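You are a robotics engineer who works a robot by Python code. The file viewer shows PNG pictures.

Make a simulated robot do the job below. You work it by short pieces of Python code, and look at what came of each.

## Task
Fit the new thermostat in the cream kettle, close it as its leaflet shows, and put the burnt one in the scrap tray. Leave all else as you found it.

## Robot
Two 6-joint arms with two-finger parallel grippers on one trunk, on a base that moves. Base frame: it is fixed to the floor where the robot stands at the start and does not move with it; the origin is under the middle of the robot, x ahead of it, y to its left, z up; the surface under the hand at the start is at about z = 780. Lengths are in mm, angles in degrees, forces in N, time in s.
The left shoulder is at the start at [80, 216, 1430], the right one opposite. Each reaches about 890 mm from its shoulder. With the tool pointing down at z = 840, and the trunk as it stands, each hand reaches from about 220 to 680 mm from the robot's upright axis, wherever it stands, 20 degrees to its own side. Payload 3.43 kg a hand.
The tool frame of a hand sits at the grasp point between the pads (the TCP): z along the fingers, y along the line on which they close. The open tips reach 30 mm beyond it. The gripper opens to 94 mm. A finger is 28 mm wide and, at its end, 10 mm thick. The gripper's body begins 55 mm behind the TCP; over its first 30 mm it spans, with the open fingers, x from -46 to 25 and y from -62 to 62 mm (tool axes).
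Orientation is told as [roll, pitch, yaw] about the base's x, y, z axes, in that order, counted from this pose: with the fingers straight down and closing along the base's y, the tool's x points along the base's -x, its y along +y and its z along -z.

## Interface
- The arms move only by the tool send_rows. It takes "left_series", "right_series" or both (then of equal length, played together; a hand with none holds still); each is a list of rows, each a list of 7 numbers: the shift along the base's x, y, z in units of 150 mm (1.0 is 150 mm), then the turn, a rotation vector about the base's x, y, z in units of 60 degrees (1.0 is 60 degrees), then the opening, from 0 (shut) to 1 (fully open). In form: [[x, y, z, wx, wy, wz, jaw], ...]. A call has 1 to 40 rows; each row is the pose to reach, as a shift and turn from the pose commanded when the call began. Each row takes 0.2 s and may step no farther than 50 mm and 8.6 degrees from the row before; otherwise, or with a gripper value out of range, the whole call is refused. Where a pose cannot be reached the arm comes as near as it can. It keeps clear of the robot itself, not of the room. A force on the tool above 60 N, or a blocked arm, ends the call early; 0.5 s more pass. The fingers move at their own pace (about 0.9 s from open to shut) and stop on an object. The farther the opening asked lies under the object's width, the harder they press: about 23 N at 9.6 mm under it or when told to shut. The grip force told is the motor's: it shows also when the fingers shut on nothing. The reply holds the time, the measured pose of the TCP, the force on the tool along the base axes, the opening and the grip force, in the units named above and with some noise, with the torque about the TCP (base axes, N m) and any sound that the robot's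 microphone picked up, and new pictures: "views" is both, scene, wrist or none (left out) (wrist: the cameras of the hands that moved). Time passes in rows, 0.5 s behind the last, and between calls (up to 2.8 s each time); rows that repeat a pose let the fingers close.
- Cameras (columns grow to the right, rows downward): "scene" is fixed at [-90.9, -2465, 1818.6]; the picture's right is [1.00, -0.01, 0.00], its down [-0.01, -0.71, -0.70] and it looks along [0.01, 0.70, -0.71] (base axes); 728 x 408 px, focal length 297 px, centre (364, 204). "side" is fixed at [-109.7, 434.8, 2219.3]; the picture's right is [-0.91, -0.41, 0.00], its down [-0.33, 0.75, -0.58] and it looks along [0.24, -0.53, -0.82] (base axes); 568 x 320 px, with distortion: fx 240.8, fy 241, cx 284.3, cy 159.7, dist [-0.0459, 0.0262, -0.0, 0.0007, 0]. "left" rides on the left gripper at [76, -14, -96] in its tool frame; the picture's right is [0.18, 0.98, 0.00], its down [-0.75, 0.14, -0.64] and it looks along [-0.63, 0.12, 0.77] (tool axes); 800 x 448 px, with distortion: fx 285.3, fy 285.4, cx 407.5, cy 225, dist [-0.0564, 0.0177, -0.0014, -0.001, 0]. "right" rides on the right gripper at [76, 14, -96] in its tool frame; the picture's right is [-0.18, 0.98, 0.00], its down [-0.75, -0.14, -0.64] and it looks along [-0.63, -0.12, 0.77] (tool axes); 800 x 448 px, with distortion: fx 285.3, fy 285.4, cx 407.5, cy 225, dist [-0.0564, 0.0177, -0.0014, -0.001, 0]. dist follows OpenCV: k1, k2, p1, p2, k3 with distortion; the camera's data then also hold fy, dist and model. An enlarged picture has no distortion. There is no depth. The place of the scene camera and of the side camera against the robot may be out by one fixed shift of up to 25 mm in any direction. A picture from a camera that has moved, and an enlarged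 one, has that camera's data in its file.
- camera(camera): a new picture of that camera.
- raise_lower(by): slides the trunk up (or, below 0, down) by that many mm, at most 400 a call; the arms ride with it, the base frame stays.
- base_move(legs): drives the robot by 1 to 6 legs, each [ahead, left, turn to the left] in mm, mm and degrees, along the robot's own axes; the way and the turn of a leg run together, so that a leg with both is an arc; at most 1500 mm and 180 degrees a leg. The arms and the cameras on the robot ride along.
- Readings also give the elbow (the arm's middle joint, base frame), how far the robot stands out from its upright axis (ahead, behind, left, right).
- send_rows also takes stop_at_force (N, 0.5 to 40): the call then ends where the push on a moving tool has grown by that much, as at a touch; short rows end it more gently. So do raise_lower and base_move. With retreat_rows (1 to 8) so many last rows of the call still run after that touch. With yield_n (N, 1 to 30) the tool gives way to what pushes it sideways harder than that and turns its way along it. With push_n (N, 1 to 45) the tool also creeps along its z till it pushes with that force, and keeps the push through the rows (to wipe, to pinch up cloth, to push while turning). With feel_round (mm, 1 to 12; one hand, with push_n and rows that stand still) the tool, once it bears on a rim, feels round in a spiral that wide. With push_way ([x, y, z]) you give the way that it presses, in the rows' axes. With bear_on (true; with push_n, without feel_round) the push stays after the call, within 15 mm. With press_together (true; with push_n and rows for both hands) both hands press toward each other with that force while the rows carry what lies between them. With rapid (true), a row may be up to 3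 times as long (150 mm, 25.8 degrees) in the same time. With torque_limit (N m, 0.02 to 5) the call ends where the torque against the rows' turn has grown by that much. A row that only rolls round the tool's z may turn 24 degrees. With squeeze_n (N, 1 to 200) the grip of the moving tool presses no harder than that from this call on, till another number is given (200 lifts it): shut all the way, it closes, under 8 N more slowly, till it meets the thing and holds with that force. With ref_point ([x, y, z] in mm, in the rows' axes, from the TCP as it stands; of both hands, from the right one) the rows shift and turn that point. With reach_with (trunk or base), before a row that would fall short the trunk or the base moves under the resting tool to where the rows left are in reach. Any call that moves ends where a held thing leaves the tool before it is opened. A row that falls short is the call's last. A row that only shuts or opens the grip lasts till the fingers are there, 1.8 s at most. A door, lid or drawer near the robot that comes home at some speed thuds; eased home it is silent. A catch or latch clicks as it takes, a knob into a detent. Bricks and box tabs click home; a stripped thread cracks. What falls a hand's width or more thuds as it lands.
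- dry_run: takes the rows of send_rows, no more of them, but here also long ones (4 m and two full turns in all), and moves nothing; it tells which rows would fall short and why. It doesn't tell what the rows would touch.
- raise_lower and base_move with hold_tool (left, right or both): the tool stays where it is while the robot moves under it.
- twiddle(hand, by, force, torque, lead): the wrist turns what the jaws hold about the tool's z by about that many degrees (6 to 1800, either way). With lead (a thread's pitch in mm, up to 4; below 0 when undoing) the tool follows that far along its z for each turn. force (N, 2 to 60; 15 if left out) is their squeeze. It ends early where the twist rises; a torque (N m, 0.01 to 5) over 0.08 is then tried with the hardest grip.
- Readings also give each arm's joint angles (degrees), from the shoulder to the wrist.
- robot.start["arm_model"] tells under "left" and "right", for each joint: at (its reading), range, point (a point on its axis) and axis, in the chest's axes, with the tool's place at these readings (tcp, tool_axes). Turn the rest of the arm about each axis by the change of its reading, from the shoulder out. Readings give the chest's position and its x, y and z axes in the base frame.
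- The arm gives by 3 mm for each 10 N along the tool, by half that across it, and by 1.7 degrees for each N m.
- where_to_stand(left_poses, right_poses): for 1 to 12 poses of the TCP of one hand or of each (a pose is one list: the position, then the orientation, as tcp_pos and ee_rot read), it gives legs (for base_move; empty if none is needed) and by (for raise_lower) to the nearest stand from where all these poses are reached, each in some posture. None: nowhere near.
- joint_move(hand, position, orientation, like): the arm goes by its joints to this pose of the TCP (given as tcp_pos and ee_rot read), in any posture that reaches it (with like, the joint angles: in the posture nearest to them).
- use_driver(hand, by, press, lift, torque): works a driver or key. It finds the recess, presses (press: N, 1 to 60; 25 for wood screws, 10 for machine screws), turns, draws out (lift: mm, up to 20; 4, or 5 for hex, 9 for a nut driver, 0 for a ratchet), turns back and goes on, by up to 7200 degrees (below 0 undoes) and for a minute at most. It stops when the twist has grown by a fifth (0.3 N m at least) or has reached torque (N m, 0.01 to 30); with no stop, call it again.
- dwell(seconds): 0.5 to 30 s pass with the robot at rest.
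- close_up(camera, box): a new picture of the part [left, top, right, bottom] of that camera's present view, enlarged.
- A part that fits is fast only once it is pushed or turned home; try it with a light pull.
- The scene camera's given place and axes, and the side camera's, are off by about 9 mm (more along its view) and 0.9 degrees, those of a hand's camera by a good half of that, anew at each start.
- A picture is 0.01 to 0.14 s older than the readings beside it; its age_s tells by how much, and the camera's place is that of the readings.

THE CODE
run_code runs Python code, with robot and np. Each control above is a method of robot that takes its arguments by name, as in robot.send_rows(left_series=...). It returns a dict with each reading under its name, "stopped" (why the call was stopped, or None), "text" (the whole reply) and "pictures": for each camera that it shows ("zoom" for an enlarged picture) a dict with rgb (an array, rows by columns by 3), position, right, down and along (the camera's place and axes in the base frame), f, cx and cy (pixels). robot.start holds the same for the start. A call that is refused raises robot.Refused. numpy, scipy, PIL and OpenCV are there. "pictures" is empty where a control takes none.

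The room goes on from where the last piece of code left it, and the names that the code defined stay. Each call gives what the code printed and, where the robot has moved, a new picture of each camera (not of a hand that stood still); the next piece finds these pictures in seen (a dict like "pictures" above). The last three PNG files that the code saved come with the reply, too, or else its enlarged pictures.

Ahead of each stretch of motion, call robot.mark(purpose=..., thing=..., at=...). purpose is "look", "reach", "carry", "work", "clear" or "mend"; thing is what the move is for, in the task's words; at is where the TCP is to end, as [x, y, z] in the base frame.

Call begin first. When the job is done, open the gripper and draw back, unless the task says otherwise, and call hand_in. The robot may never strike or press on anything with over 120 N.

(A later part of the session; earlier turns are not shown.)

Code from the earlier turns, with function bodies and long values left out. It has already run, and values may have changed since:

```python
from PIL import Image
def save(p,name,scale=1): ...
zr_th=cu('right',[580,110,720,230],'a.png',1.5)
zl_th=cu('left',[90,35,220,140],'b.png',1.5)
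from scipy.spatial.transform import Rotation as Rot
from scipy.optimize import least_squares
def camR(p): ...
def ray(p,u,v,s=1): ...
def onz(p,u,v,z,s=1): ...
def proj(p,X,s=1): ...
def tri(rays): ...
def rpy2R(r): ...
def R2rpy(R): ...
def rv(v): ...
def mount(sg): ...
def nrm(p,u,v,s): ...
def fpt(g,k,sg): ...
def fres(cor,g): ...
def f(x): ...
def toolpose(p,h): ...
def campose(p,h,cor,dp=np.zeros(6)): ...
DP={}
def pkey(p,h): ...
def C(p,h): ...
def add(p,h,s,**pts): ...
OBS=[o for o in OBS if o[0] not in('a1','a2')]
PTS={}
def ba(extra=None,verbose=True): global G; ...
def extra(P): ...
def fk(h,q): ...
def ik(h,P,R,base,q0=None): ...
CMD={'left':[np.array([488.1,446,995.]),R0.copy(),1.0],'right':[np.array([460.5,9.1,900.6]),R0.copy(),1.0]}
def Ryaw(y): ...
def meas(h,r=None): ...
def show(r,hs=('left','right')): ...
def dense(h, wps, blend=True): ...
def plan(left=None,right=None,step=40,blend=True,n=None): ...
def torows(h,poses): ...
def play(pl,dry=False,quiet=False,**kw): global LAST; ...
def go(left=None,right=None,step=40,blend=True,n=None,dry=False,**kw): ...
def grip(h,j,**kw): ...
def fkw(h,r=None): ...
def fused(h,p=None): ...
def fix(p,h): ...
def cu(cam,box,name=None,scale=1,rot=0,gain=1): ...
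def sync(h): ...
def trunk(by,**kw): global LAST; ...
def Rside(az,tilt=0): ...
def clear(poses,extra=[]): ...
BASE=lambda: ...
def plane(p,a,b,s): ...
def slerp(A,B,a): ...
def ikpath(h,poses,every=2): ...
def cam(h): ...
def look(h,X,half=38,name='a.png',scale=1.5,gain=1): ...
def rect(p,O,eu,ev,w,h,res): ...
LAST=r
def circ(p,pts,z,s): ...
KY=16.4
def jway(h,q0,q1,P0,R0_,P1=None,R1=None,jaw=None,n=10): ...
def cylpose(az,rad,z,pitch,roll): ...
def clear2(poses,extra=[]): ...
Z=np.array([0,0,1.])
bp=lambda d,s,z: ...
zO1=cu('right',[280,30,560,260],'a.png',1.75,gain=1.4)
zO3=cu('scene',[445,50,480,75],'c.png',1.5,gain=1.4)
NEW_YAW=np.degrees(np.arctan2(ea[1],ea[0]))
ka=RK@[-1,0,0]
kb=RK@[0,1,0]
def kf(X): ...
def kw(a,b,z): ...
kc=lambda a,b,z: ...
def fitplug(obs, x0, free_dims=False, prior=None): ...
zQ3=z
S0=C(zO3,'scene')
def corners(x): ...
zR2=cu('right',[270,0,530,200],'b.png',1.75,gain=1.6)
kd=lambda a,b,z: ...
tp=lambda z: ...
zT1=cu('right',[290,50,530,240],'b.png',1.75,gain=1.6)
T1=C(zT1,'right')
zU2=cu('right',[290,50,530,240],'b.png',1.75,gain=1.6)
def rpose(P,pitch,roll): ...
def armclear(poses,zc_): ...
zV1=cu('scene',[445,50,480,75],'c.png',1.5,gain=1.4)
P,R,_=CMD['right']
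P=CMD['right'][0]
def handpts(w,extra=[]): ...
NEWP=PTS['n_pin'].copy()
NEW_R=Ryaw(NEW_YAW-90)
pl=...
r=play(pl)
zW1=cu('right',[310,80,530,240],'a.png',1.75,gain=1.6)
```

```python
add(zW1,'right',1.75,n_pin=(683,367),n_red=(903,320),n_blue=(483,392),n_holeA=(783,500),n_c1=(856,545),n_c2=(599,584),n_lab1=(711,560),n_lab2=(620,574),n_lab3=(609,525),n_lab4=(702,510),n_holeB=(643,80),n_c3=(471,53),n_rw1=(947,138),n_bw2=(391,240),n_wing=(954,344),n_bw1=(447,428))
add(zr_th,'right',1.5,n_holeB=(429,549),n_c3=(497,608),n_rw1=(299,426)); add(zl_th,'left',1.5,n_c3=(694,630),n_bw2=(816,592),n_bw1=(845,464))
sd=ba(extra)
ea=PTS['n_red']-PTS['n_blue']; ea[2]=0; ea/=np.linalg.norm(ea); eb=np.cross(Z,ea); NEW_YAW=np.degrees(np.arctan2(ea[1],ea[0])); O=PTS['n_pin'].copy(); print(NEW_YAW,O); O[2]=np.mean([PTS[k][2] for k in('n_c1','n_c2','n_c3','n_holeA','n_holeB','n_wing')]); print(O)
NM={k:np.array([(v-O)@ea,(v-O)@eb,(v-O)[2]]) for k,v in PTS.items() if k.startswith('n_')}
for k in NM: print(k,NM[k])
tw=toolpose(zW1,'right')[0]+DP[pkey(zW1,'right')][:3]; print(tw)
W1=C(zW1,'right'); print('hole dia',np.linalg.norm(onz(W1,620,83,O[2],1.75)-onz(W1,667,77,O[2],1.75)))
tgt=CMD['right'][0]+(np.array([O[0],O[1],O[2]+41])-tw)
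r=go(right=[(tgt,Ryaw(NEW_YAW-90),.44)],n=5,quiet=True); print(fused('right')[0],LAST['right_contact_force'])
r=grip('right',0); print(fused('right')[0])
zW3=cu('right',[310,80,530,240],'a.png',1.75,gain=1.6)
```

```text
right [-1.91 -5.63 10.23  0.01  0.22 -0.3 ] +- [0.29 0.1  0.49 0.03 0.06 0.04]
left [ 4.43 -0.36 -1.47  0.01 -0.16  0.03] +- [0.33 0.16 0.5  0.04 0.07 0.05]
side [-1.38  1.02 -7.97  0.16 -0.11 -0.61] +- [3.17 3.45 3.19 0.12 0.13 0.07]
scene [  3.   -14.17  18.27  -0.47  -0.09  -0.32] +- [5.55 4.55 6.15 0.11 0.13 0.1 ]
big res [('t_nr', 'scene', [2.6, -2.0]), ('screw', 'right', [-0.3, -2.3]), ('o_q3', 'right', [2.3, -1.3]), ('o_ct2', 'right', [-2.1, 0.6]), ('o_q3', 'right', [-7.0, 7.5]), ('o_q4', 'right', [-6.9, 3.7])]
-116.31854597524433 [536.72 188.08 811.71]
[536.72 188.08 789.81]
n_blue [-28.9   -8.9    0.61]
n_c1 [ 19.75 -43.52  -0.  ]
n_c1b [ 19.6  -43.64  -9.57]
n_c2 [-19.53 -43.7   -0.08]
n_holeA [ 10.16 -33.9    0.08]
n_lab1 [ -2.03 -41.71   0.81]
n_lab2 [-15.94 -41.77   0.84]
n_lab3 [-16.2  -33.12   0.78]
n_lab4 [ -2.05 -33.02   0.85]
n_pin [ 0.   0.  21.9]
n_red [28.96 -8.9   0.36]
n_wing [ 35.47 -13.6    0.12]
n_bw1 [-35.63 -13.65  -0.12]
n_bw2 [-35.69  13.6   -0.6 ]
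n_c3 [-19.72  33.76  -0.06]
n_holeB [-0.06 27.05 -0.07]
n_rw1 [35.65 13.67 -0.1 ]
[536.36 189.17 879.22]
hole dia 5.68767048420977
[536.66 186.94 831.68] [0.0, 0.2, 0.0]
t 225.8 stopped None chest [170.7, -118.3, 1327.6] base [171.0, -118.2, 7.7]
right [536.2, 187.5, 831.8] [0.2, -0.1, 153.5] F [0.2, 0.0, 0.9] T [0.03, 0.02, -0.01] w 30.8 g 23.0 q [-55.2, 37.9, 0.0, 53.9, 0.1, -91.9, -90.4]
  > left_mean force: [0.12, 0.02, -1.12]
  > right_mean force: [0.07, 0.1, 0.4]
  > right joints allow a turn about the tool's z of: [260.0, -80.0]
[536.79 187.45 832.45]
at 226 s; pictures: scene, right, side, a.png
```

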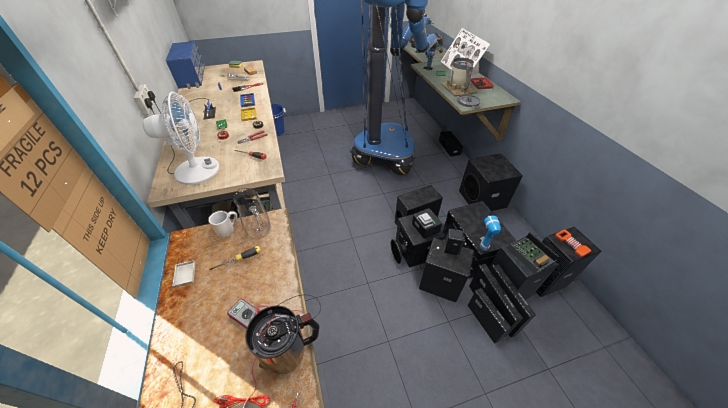

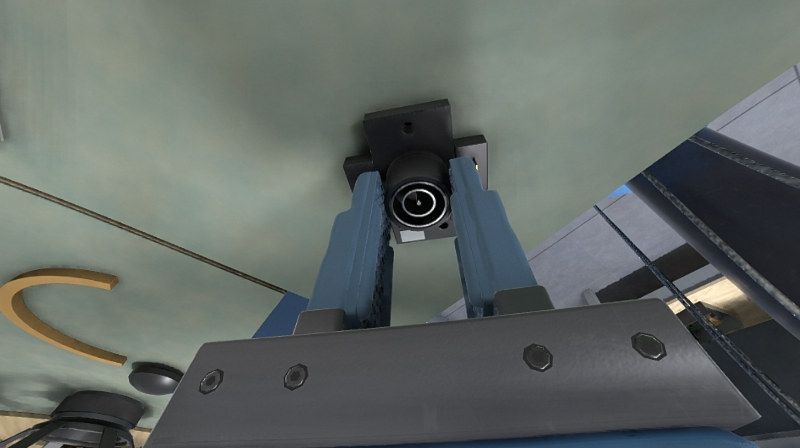

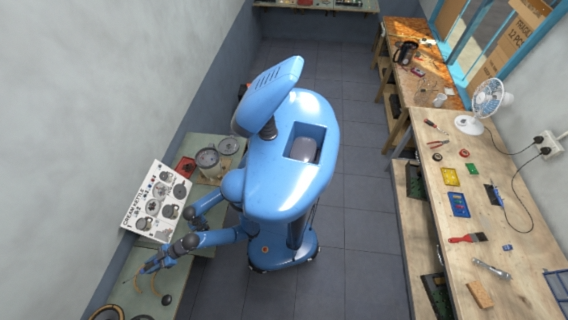

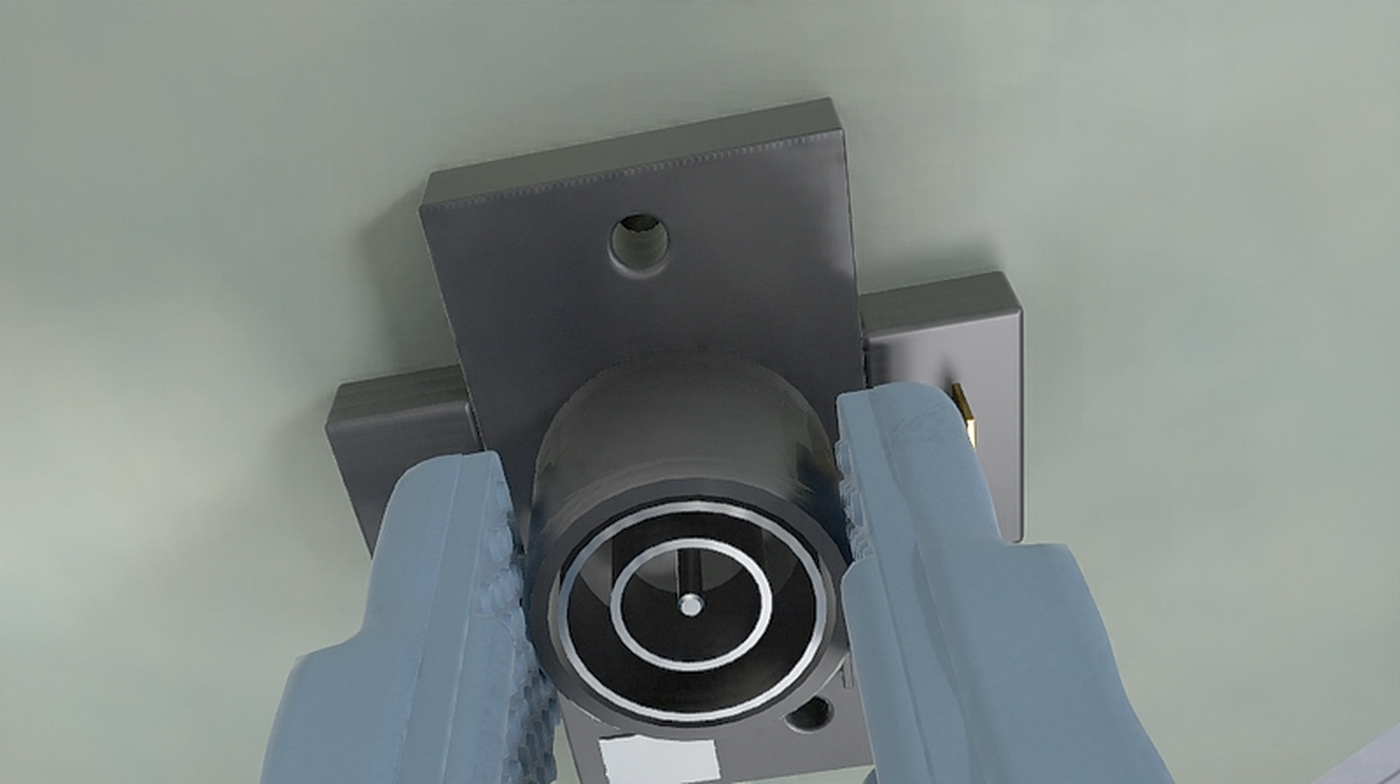

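```python
OBS[:]=[o for o in OBS if o[0] not in('o_q3','o_q4')]
robot.mark(purpose='carry',thing='new thermostat, into the kettle',at=kw(-1.5,0,1005).tolist())
r=trunk(178)
sync('right')
RN=Ryaw(KY+1.1-90)
pl=plan(right=[rpose((620,70,1052),0,35)+(0,),rpose((680,-70,1056),0,-30)+(0,),(kw(-1.1,-20,1054),RN,0),(kw(-1.1,-20,1030),RN,0)],step=44,blend=18)
TX=[[x,y,52] for y,x in[(36,14),(36,-14),(-36,14),(-36,-14),(20,34),(-20,34),(20,-44),(-20,-44)]]
print(np.array([(np.array(TX)@R.T+P)[:,2].min() for P,R,_ in pl['right']]),clear2(pl['right'],TX))
d=play(pl,dry=True)
if 'every row is in reach' in d['text']:
    r=play(pl); print(kf(fused('right')[0]))
    zX1=cu('right',[300,60,540,250],'a.png',1.75,gain=1.6); zX2=cu('scene',[445,50,480,75],'c.png',1.5,gain=1.4)
```

```text
t 228.6 stopped None chest [170.7, -117.7, 1505.7] base [170.9, -118.2, 7.7]
left [523.1, 466.6, 1254.2] [-0.8, -72.1, 50.7] F [0.1, 0.0, -0.4] T [-0.02, 0.02, 0.02] w 33.3 g 23.5 q [41.9, -4.4, 0.0, 134.5, -0.1, -58.0, 0.4]
right [537.8, 186.5, 1009.4] [0.2, -0.1, 153.6] F [-0.1, 0.1, 0.2] T [0.0, -0.03, -0.03] w 30.8 g 23.1 q [-55.2, 37.9, 0.0, 53.7, 0.1, -91.8, -90.5]
trunk moved 178.0 [-837.0, 3.0]
sync right [ 536.94  187.71 1009.56] [  0.21  -0.1  153.56] | meas [ 537.8  186.5 1009.4] fk [ 536.69  187.68 1009.53]
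[ 958.91  961.91  966.42  970.93  975.44  979.95  984.46  988.97  993.47  997.98 1000.2  1000.56 1000.92 1001.28 1001.64 1002.   1002.36 1002.72 1003.08
 1003.44 1003.8  1003.91 1003.71 1003.51 1003.32 1003.12 1002.92 1002.72 1002.52 1002.33 1002.13  992.28  978.  ] [164.27 242.  ]
33 rows; right hand would fall short: row 26, 27, 28, 29, 30, 31, 32, 33 (row 26: joint 6 at its end (1 is at the shoulder); short by 6.0 mm and 131.0 degrees; another posture of the arm reaches the last pose; with reach_with the robot looks for a place from which the rows are in reach)
at 229 s; pictures: scene, right, left, side
```

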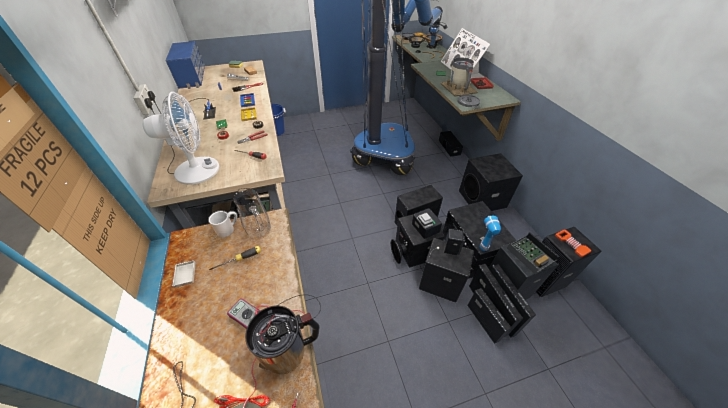

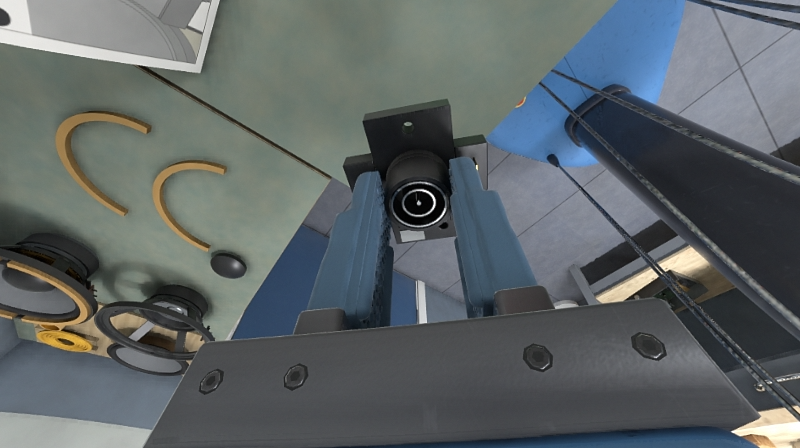

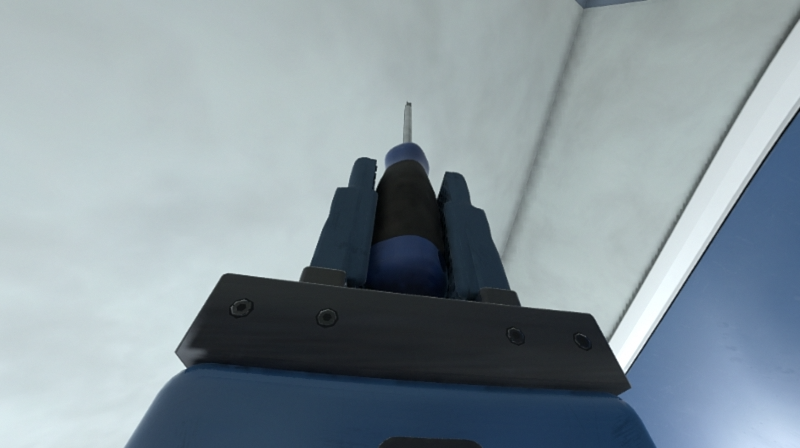

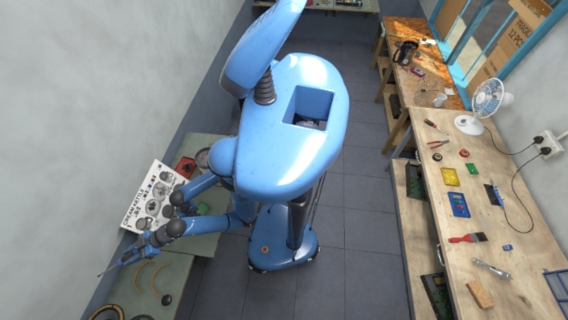

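```python
def torows(h,poses):
    P,R,_=CMD[h]; out=[]; prev=np.zeros(3)
    for p,r,j in poses:
        v=np.degrees(Rot.from_matrix(r@R.T).as_rotvec()); n=np.linalg.norm(v)
        if n>1e-6:
            v2=v*(n-360)/n
            if np.linalg.norm(v2-prev)<np.linalg.norm(v-prev): v=v2
        prev=v; out.append([float(x) for x in np.r_[(np.array(p)-P)/150,v/60,np.clip(j,0,1)]])
    return out
d=play(pl,dry=True)
if 'every row is in reach' in d['text']:
    r=play(pl); print(kf(fused('right')[0]))
    zX1=cu('right',[300,60,540,250],'a.png',1.75,gain=1.6); zX2=cu('scene',[445,50,480,75],'c.png',1.5,gain=1.4)
```

```text
33 rows; every row is in reach
t 235.7 stopped None chest [170.8, -117.8, 1505.8] base [171.0, -118.2, 7.7]
right [706.6, -205.9, 1028.7] [0.0, 0.1, -72.7] F [-0.3, -0.1, -0.9] T [-0.01, 0.0, 0.02] w 30.8 g 23.0 q [-7.1, 15.2, 0.0, 93.9, 0.1, -109.1, 87.6]
  > right joints allow a turn about the tool's z of: [80.0, -260.0]
[  -1.4   -21.53 1029.73]
at 236 s; pictures: scene, right, side, a.png, c.png
```

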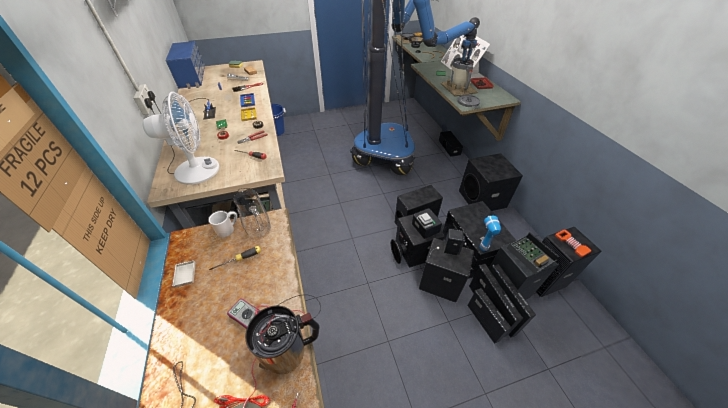

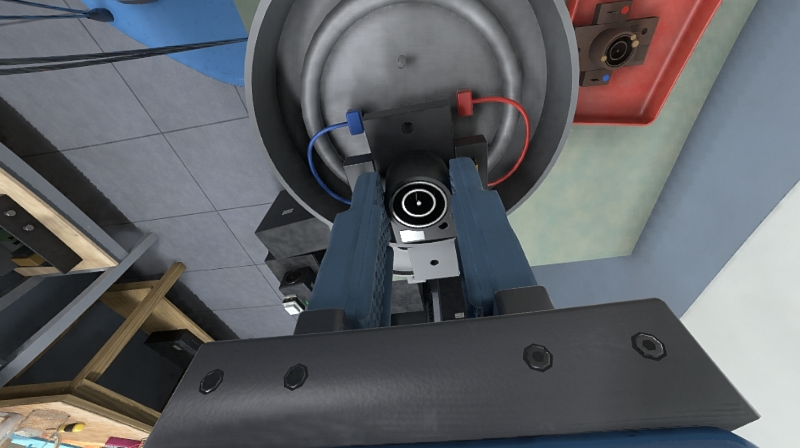

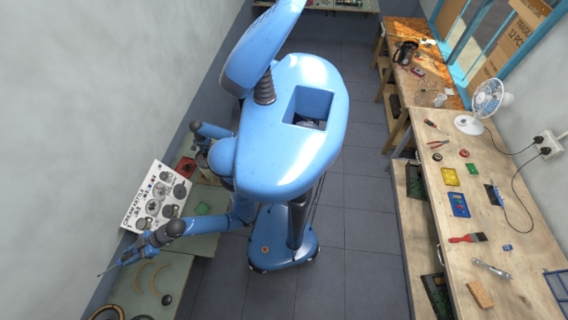

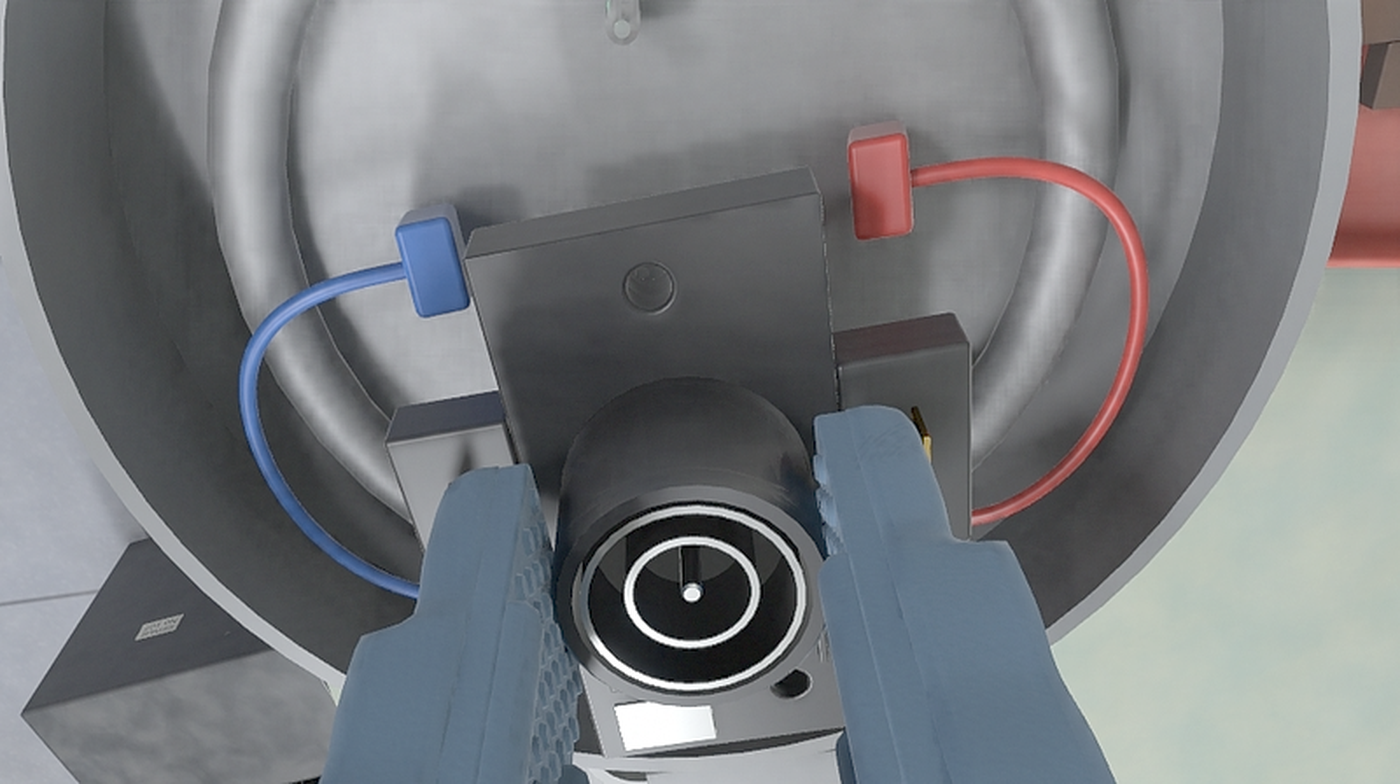

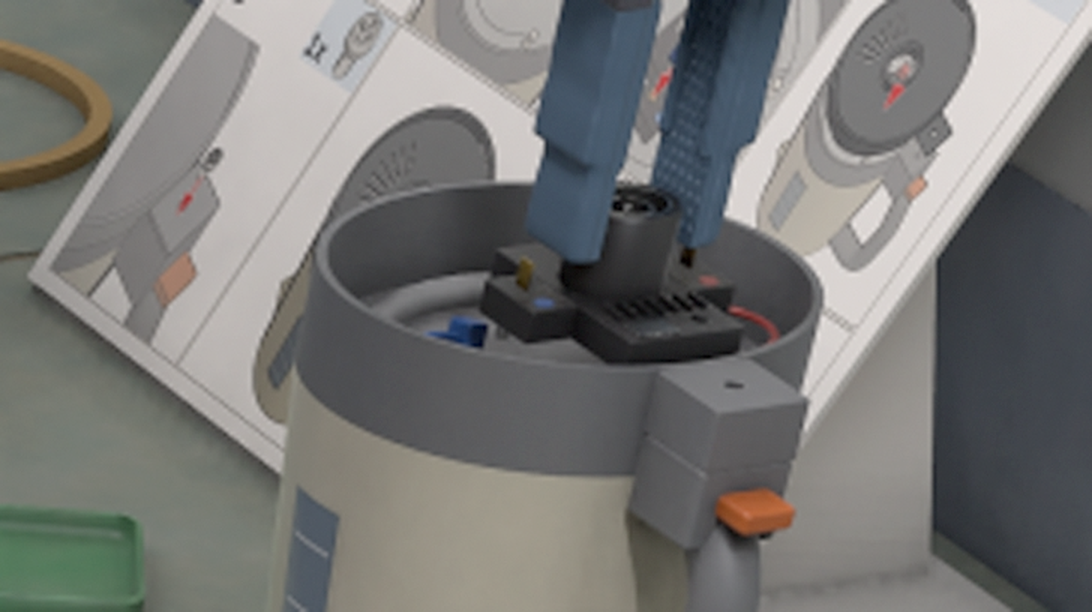

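```python
X1=C(zX1,'right'); Kx=np.array([ka,kb,Z]).T
TM={'pin':[0,0,21.9],'hB':[0,27,0],'hA':[10.1,-34,0],'c3':[-19.8,33.8,-.1],'c4':[19.8,33.8,-.1],'c3b':[-19.7,33.8,-9.7],'c4b':[19.7,33.8,-9.7],'rw':[35.7,13.7,-.2],'bw':[-35.7,13.7,-.3],'rwb':[35.6,13.7,-9.7],'bwb':[-35.6,13.7,-9.7],'l1':NM['n_lab1'],'l2':NM['n_lab2'],'l3':NM['n_lab3'],'l4':NM['n_lab4'],'rd':[29,-8.9,.3],'bd':[-29,-8.9,.3]}
def fitth(p,s,obs,x0=[-1.5,0,975,0,0,1]):
    def f(x):
        R=Kx@Rot.from_euler('xyz',x[3:6],degrees=True).as_matrix(); c=kw(*x[:3])
        return np.concatenate([proj(p,c+R@np.array(TM[k]),s)-uv for k,uv in obs.items()])
    s_=least_squares(f,x0); print(s_.x,'+-',np.sqrt(np.diag(np.linalg.pinv(s_.jac.T@s_.jac))),'res',np.abs(s_.fun).max().round(1)); return s_.x
oX=dict(pin=(692,593),hB=(650,287),c3=(465,259),c4=(821,193),c3b=(472,231),c4b=(809,167),rw=(971,343),bw=(386,442),rwb=(953,312),bwb=(397,407),l1=(716,738),l2=(623,751),l3=(614,706))
xt=fitth(X1,1.75,oX); print('in hand',xt[:3]-tp(zX1))
oW=dict(pin=(691,605),hB=(639,245),c3=(419,208),c4=(845,129),c3b=(431,173),c4b=(831,97),rw=(1024,308),bw=(325,428),rwb=(1002,271),bwb=(338,385),l3=(599,740))
xw=fitth(C(zW3,'right'),1.75,oW,list(kf(O))+[0,0,NEW_YAW-KY]); print(xw[:3]-tp(zW3),kf(O))
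print('pin B',tri([ray(X1,622,28,1.75),ray(C(zT1,'right'),924,427,1.75),ray(C(zR2,'right'),916,396,1.75),ray(C(zO1,'right'),817,561,1.75)]),kf(onz(X1,622,28,967.6,1.75)),kf(PTS['o_pB']),kf(PTS['o_pA']))
U2=C(zU2,'right')
xb=fitplug([(X1,1.75,[(-1,1,1,394,227),(1,1,1,449,214),(1,-1,1,471,309),(-1,-1,1,419,319),(-1,1,-1,405,211),(1,1,-1,455,202)]),(U2,1.75,[(-1,-1,-1,664,192),(-1,1,-1,749,173)])],[-30,5,962,0,0,0]); print(corners(xb))
xr=fitplug([(X1,1.75,[(-1,1,1,847,141),(1,1,1,908,130),(1,-1,1,915,233),(-1,-1,1,857,241),(-1,1,-1,849,127),(1,1,-1,904,119)])],[30,5,962,0,0,0],prior=lambda x:[(x[2]-xb[2])/.1]); print(corners(xr))
```

```text
[ -1.44 -22.28 987.26   0.12   0.38   0.88] +- [0.04 0.07 0.14 0.15 0.18 0.07] res 2.3
in hand [ -0.05  -0.75 -42.47]
[ -54.58  403.71  790.02    0.32    0.04 -132.8 ] +- [0.05 0.05 0.14 0.18 0.16 0.08] res 2.6
[ -0.75   0.56 -42.43] [-53.71 403.78 789.81]
pin B (array([ 693.24, -158.51,  967.05]), [0.11, 0.09, 0.08, 0.14]) [ -1.42  27.31 967.6 ] [ -1.53  27.07 967.29] [  9.08 -34.02 968.57]
[-31.24   2.96 959.75  -9.4    7.48  -0.94] +- [0.08 0.1  0.35 0.6  0.65 0.69] res 1.4
[[-35.58  -3.88 953.68]
 [-35.64   7.47 951.82]
 [-28.84  -3.99 952.8 ]
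 [-28.89   7.36 950.94]
 [-33.58  -1.43 968.55]
 [-33.64   9.92 966.69]
 [-26.84  -1.54 967.67]
 [-26.9    9.81 965.81]]
[ 28.2    3.77 959.76  -9.65  -7.22   2.52] +- [0.09 0.09 0.1  0.62 0.63 0.78] res 1.6
[[ 25.95  -3.28 952.86]
 [ 25.69   8.06 950.94]
 [ 32.69  -2.98 953.71]
 [ 32.43   8.36 951.8 ]
 [ 23.96  -0.81 967.72]
 [ 23.7   10.52 965.81]
 [ 30.7   -0.52 968.58]
 [ 30.44  10.82 966.67]]
at 236 s; pictures: none, as the robot has not moved
```

```python
RN1=rv(ka*0.7-kb*0.35+Z*0.2)@RN
P=CMD['right'][0]+kd(.3,1.5,0)
r=play({'right':[(P-Z*dz,RN1,0) for dz in(2.5,5,7,8,8.6,9.2,9.8,10.4,11,11.6,12.2,12.8)]},stop_at_force=1.3)
print(kf(fused('right')[0]))
zY1=cu('right',[300,60,540,250],'a.png',1.75,gain=1.6)
xt=fitth(C(zY1,'right'),1.75,oX)
```

```text
(CMD reset to measured)
t 237.8 stopped stopped in row 8 (right hand): the force on the tool changed by as much as was asked; the commanded pose now lies on the row's line, as far along as the tool got chest [170.9, -117.9, 1505.8] base [171.0, -118.2, 7.7]
right [705.7, -203.1, 1021.0] [0.2, 0.9, -72.3] F [-0.3, 0.4, 1.0] T [0.0, -0.04, 0.0] w 30.8 g 23.6 q [-7.2, 14.9, 0.0, 92.9, 0.9, -107.5, 87.5]
  > right joints allow a turn about the tool's z of: [80.0, -260.0]
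  > stopped in row 8 (right hand): the force on the tool changed by as much as was asked; the commanded pose now lies on the row's line, as far along as the tool got
[  -0.96  -18.63 1021.84]
[ -0.81 -18.82 979.36   0.88   0.09   1.3 ] +- [0.04 0.07 0.14 0.15 0.18 0.07] res 2.3
at 238 s; pictures: scene, right, side, a.png
```

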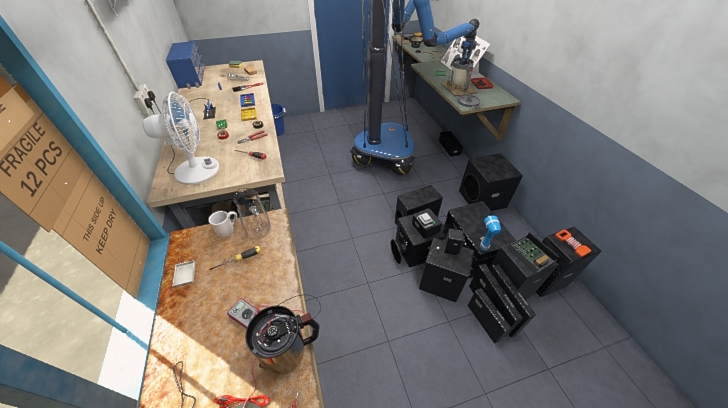

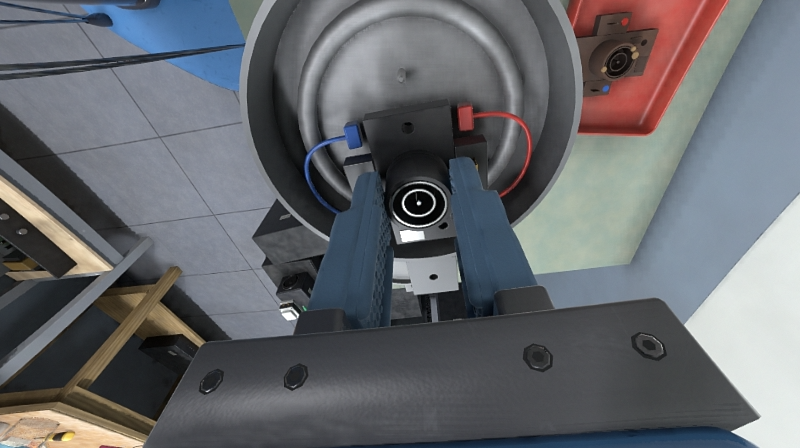

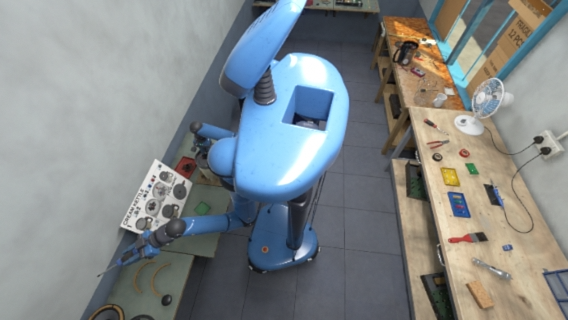

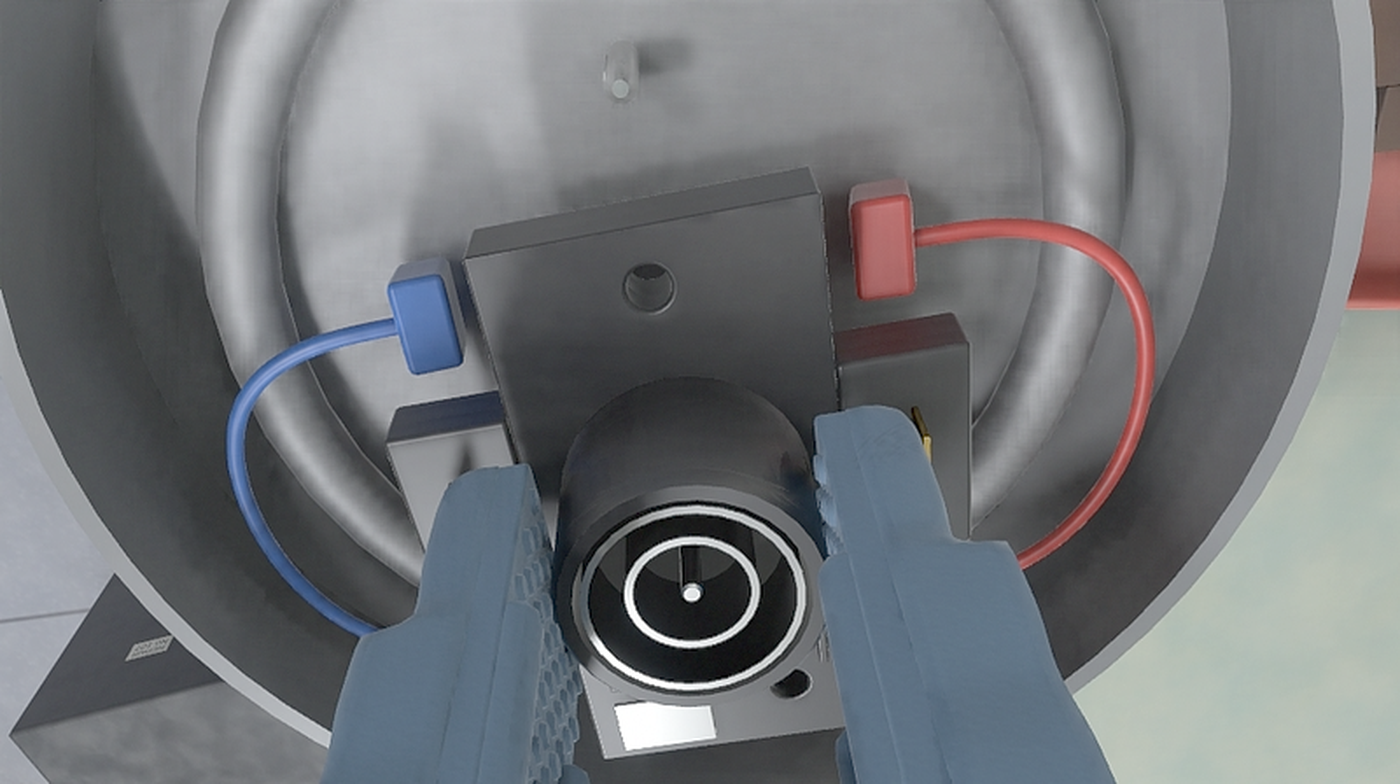

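```python
r=robot.dwell(seconds=0.8); LAST=r; show(r,['right']); print(kf(fused('right')[0]))
zY2=cu('right',[230,20,600,300],'a.png',1.75,gain=1.5)
zY3=cu('scene',[445,50,480,75],'c.png',1.5,gain=1.4)
Y1=C(zY1,'right'); print('pinB',kf(onz(Y1,620,88,967.3,1.75)))
print(circ(X1,[(5,100),(60,340),(160,520),(1327,100),(1275,380)],982,1.75),circ(Y1,[(12,280),(100,485),(220,635),(1342,170),(1285,440)],982,1.75),circ(T1,[(132,340),(205,592),(1338,320),(1295,520),(1290,90)],982,1.75))
```

```text
t 238.7 stopped None chest [170.7, -117.8, 1505.8] base [171.0, -118.2, 7.7]
right [705.4, -203.0, 1020.9] [0.3, 0.9, -72.3] F [0.2, 0.1, 1.4] T [0.03, 0.0, -0.04] w 30.8 g 23.2 q [-7.2, 14.9, 0.0, 92.9, 0.9, -107.5, 87.5]
  > left_mean force: [-0.02, -0.1, -0.77]
  > right_mean force: [0.04, -0.27, 0.41]
[  -1.11  -18.48 1021.87]
pinB [ -1.96  26.34 967.3 ]
(array([ 702.4 , -185.83]), np.float64(74.41404613491163), np.float64(0.9119355091379617)) (array([ 702.77, -184.68]), np.float64(73.37382764863354), np.float64(1.0516842759633107)) (array([ 699.28, -184.6 ]), np.float64(73.16525983686063), np.float64(0.34794253856149737))
at 239 s; pictures: scene, side, a.png, c.png
```

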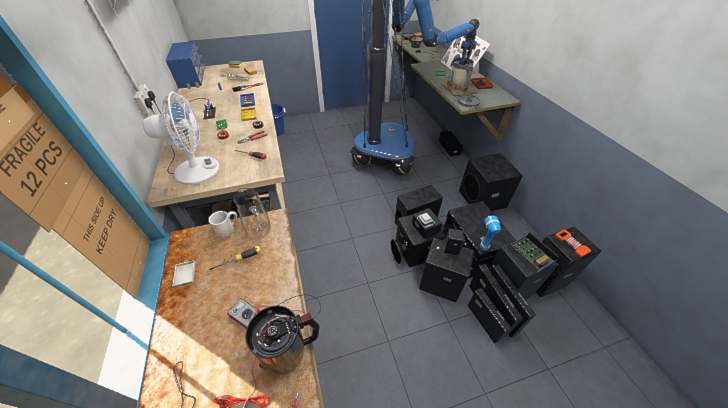

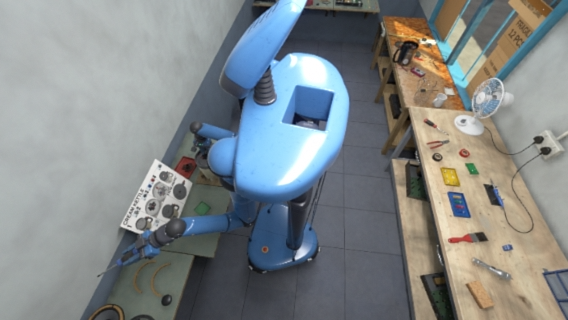

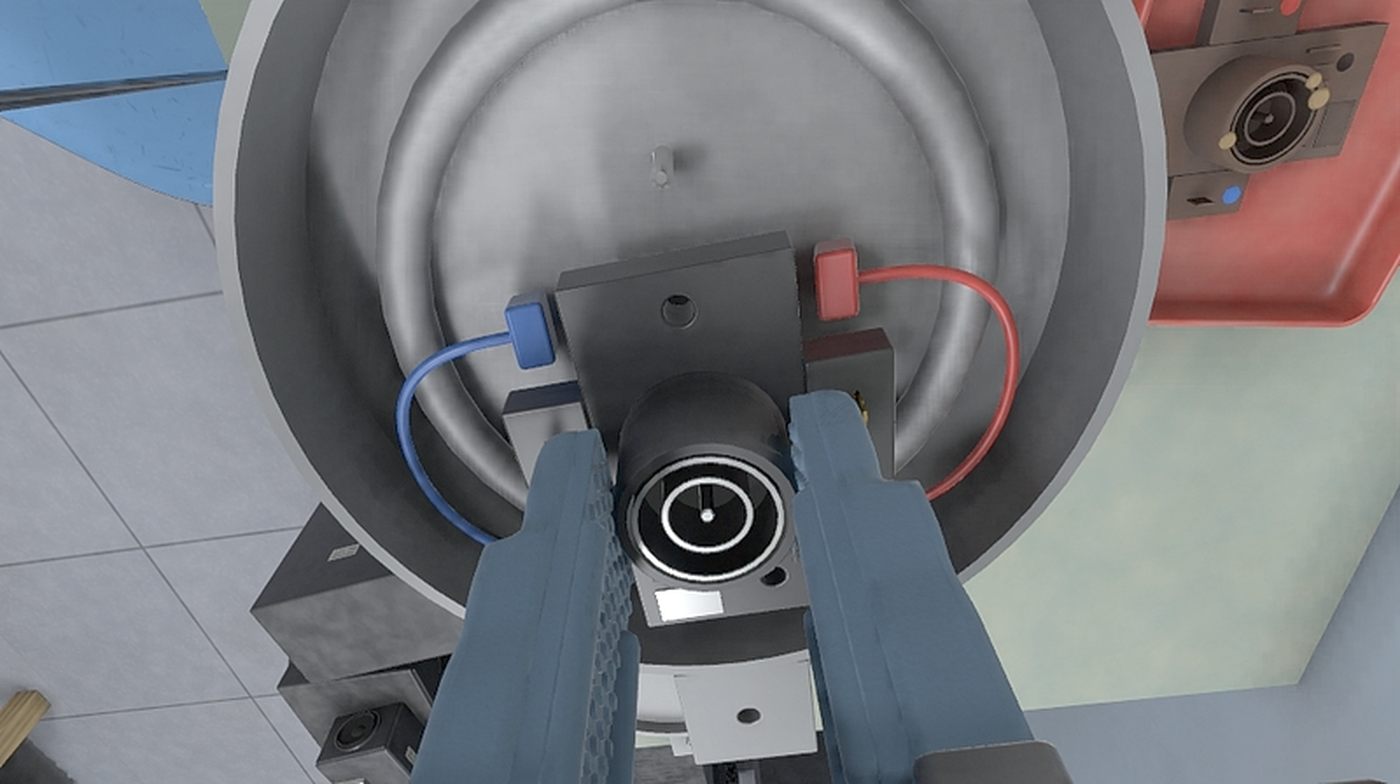

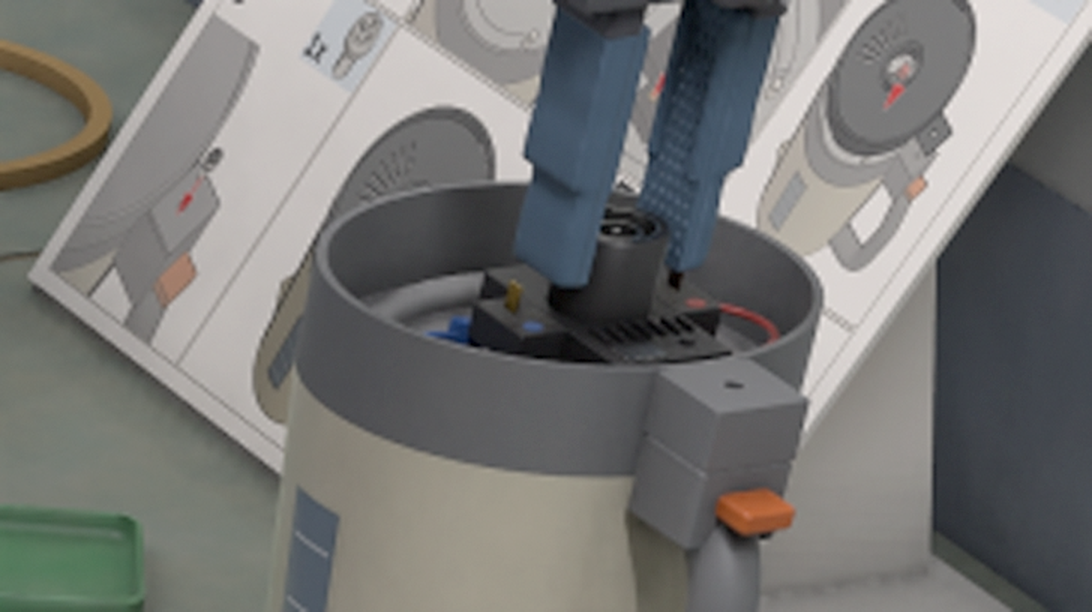

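```python
def zat(p,uv,s,a,b):
    o,d=ray(p,*uv,s); X=kw(a,b,0); t=((X-o)[:2]@d[:2])/(d[:2]@d[:2]); return round(float((o+t*d)[2]),2)
def crop(z,box,name,k=6,s=1.5,gain=1.6):
    a=np.asarray(z['rgb']).astype(float); im=Image.fromarray((255*(a/255)**(1/gain)).astype(np.uint8))
    return im.resize((int((box[2]-box[0])*k),int((box[3]-box[1])*k)),Image.BICUBIC,box=[b/s for b in box])
ims=[crop(z,(420,210,700,370),None,3) for z in(zO3,zV1,zY3,zQ3)]
W=Image.new('RGB',(1680,960)); [W.paste(im,((i%2)*840,(i//2)*480)) for i,im in enumerate(ims)]; W.save('a.png')
```

```text
at 239 s; pictures: a.png
```

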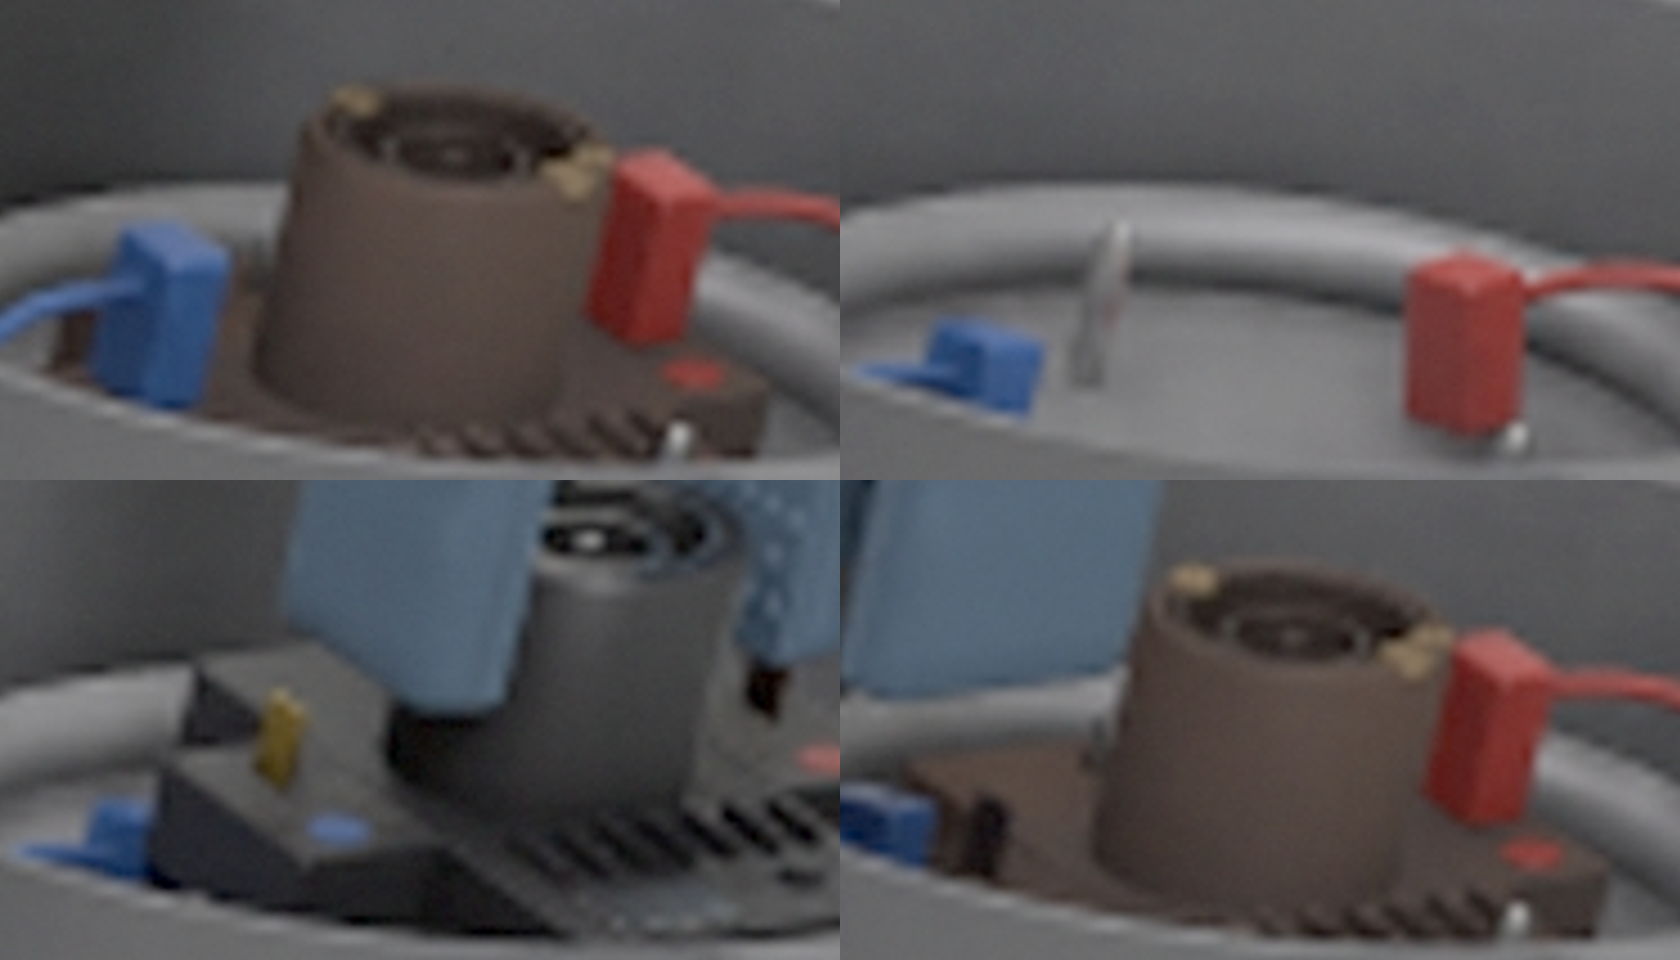

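```python
cv=lambda u,v:(420+(u%840)/3,210+(v%480)/3)
for nm,uv,a,b in [('red dot old',(694,375),27.9,-8.7),('red plug top -b inner, plugged',(668,203),24.5,-1.3),('blue plug top -b outer, plugged',(175,271),-34,-2.2),('pinA',(679,432),9,-34),('pinB',(1120,228),-1.6,27.1),
 ('red free -b inner',(1470,292),24,-.6),('red free -b outer',(1524,277),30.7,-.3),('blue free -b outer',(985,347),-33.4,-1),('blue free -b inner',(1043,350),-26.7,-1.1),('new blue dot',(340,830),-29.6,-28),('new red dot',(828,759),28.4,-26.7),('new pin',(590,540),-.8,-18.6),('wing front top',(162,759),-36.8,-5.4),('wing front bot',(148,850),-36.8,-5.3)]:
    print(nm,zat(S0,cv(*uv),1.5,a,b))
```

```text
red dot old 963.6
red plug top -b inner, plugged 978.67
blue plug top -b outer, plugged 978.64
pinA 969.21
pinB 968.9
red free -b inner 969.44
red free -b outer 970.07
blue free -b outer 970.42
blue free -b inner 969.44
new blue dot 979.51
new red dot 979.63
new pin 1001.61
wing front top 979.23
wing front bot 970.18
at 239 s; pictures: none, as the robot has not moved
```

```python
Y2=C(zY2,'right'); tY,RY=toolpose(zY1,'right')
pB=kf(onz(Y1,620,88,969.3,1.75)); print('pinB',pB,kf(onz(Y2,661,177,969.3,1.75)),'xt',xt)
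def thR(x): return Kx@Rot.from_euler('xyz',x[3:6],degrees=True).as_matrix()
CMD['right']=[tY.copy(),RY.copy(),0]
INH=(RY.T@(kw(*xt[:3])-tY),RY.T@thR(xt))
def th2tcp(x):
    R=thR(x)@INH[1].T; return kw(*x[:3])-R@INH[0],R,0
ZP=xt[2]-10+np.radians(xt[3])*(-34-xt[1]); print('pin tip level',ZP)
YW=0.95; AF=pB[0]+27*np.sin(np.radians(YW)); BF=pB[1]-27; print(AF,BF)
def st(shift,roll,up=0):
    r_=np.radians(roll); bb=BF+shift; zb=ZP+up+np.tan(r_)*(bb-(BF-34))
    return np.array([AF,bb-10*np.sin(r_),zb+10*np.cos(r_),roll,0,YW])
ST=[st(-18.5,-2.5),st(-18,-6),st(-15.5,-6),st(-13,-6),st(-10.8,-6),st(-10.3,-3),st(-9.6,0.0),st(-8.8,.55),st(-6.5,.55),st(-4,.2),st(-2,0.05),st(-.6,0),st(0,0)]
for x in ST: print(x,kf(th2tcp(x)[0]),'wing edge',kf(kw(*x[:3])+thR(x)@[0,14,-10])[1:],'nose',kf(kw(*x[:3])+thR(x)@[0,34,-10])[1:])
r=play({'right':[th2tcp(x) for x in ST]},stop_at_force=6)
print(kf(fused('right')[0]))
zZ1=cu('right',[300,60,540,250],'a.png',1.75,gain=1.6); zZ3=cu('scene',[445,50,480,75],'c.png',1.5,gain=1.4)
```

```text
pinB [ -1.86  26.74 969.3 ] [ -1.69  26.87 969.3 ] xt [ -0.81 -18.82 979.36   0.88   0.09   1.3 ]
pin tip level 969.1290530772908
-1.4086852113853825 -0.2639952761448825
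[ -1.41 -18.33 978.44  -2.5    0.     0.95] [  -1.67  -15.64 1020.84] wing edge [ -4.78 967.84] nose [ 15.2  966.97]
[ -1.41 -17.22 977.39  -6.     0.     0.95] [  -1.72  -11.95 1019.54] wing edge [ -4.34 965.98] nose [ 15.55 963.89]
[ -1.41 -14.72 977.13  -6.     0.     0.95] [  -1.72   -9.45 1019.28] wing edge [ -1.84 965.72] nose [ 18.05 963.63]
[ -1.41 -12.22 976.87  -6.     0.     0.95] [  -1.72   -6.95 1019.02] wing edge [  0.66 965.46] nose [ 20.55 963.37]
[ -1.41 -10.02 976.64  -6.     0.     0.95] [  -1.72   -4.75 1018.79] wing edge [  2.86 965.23] nose [ 22.75 963.14]
[ -1.41 -10.04 977.87  -3.     0.     0.95] [  -1.68   -6.98 1020.24] wing edge [  3.41 967.15] nose [ 23.38 966.11]
[ -1.41  -9.86 979.13   0.     0.     0.95] [  -1.64   -9.03 1021.6 ] wing edge [  4.13 969.13] nose [ 24.13 969.13]
[ -1.41  -9.16 979.37   0.55   0.     0.95] [  -1.64   -8.73 1021.85] wing edge [  4.93 969.51] nose [ 24.93 969.7 ]
[ -1.41  -6.86 979.39   0.55   0.     0.95] [  -1.64   -6.43 1021.87] wing edge [  7.23 969.53] nose [ 27.23 969.72]
[ -1.41  -4.3  979.23   0.2    0.     0.95] [  -1.64   -3.61 1021.71] wing edge [  9.73 969.28] nose [ 29.73 969.35]
[ -1.41  -2.27 979.16   0.05   0.     0.95] [  -1.64   -1.47 1021.63] wing edge [ 11.73 969.17] nose [ 31.73 969.19]
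[ -1.41  -0.86 979.13   0.     0.     0.95] [  -1.64   -0.03 1021.6 ] wing edge [ 13.13 969.13] nose [ 33.13 969.13]
[ -1.41  -0.26 979.13   0.     0.     0.95] [  -1.64    0.57 1021.6 ] wing edge [ 13.73 969.13] nose [ 33.73 969.13]
t 241.6 stopped None chest [170.8, -117.8, 1505.8] base [171.0, -118.2, 7.7]
right [699.6, -183.6, 1022.1] [0.2, 0.2, -72.6] F [-0.2, 0.2, -0.2] T [0.0, 0.05, -0.03] w 30.8 g 24.2 q [-9.8, 14.8, 0.0, 93.1, 0.3, -107.7, 90.5]
  > right joints allow a turn about the tool's z of: [80.0, -260.0]
[  -1.89    0.5  1022.29]
at 242 s; pictures: scene, right, side, a.png, c.png
```

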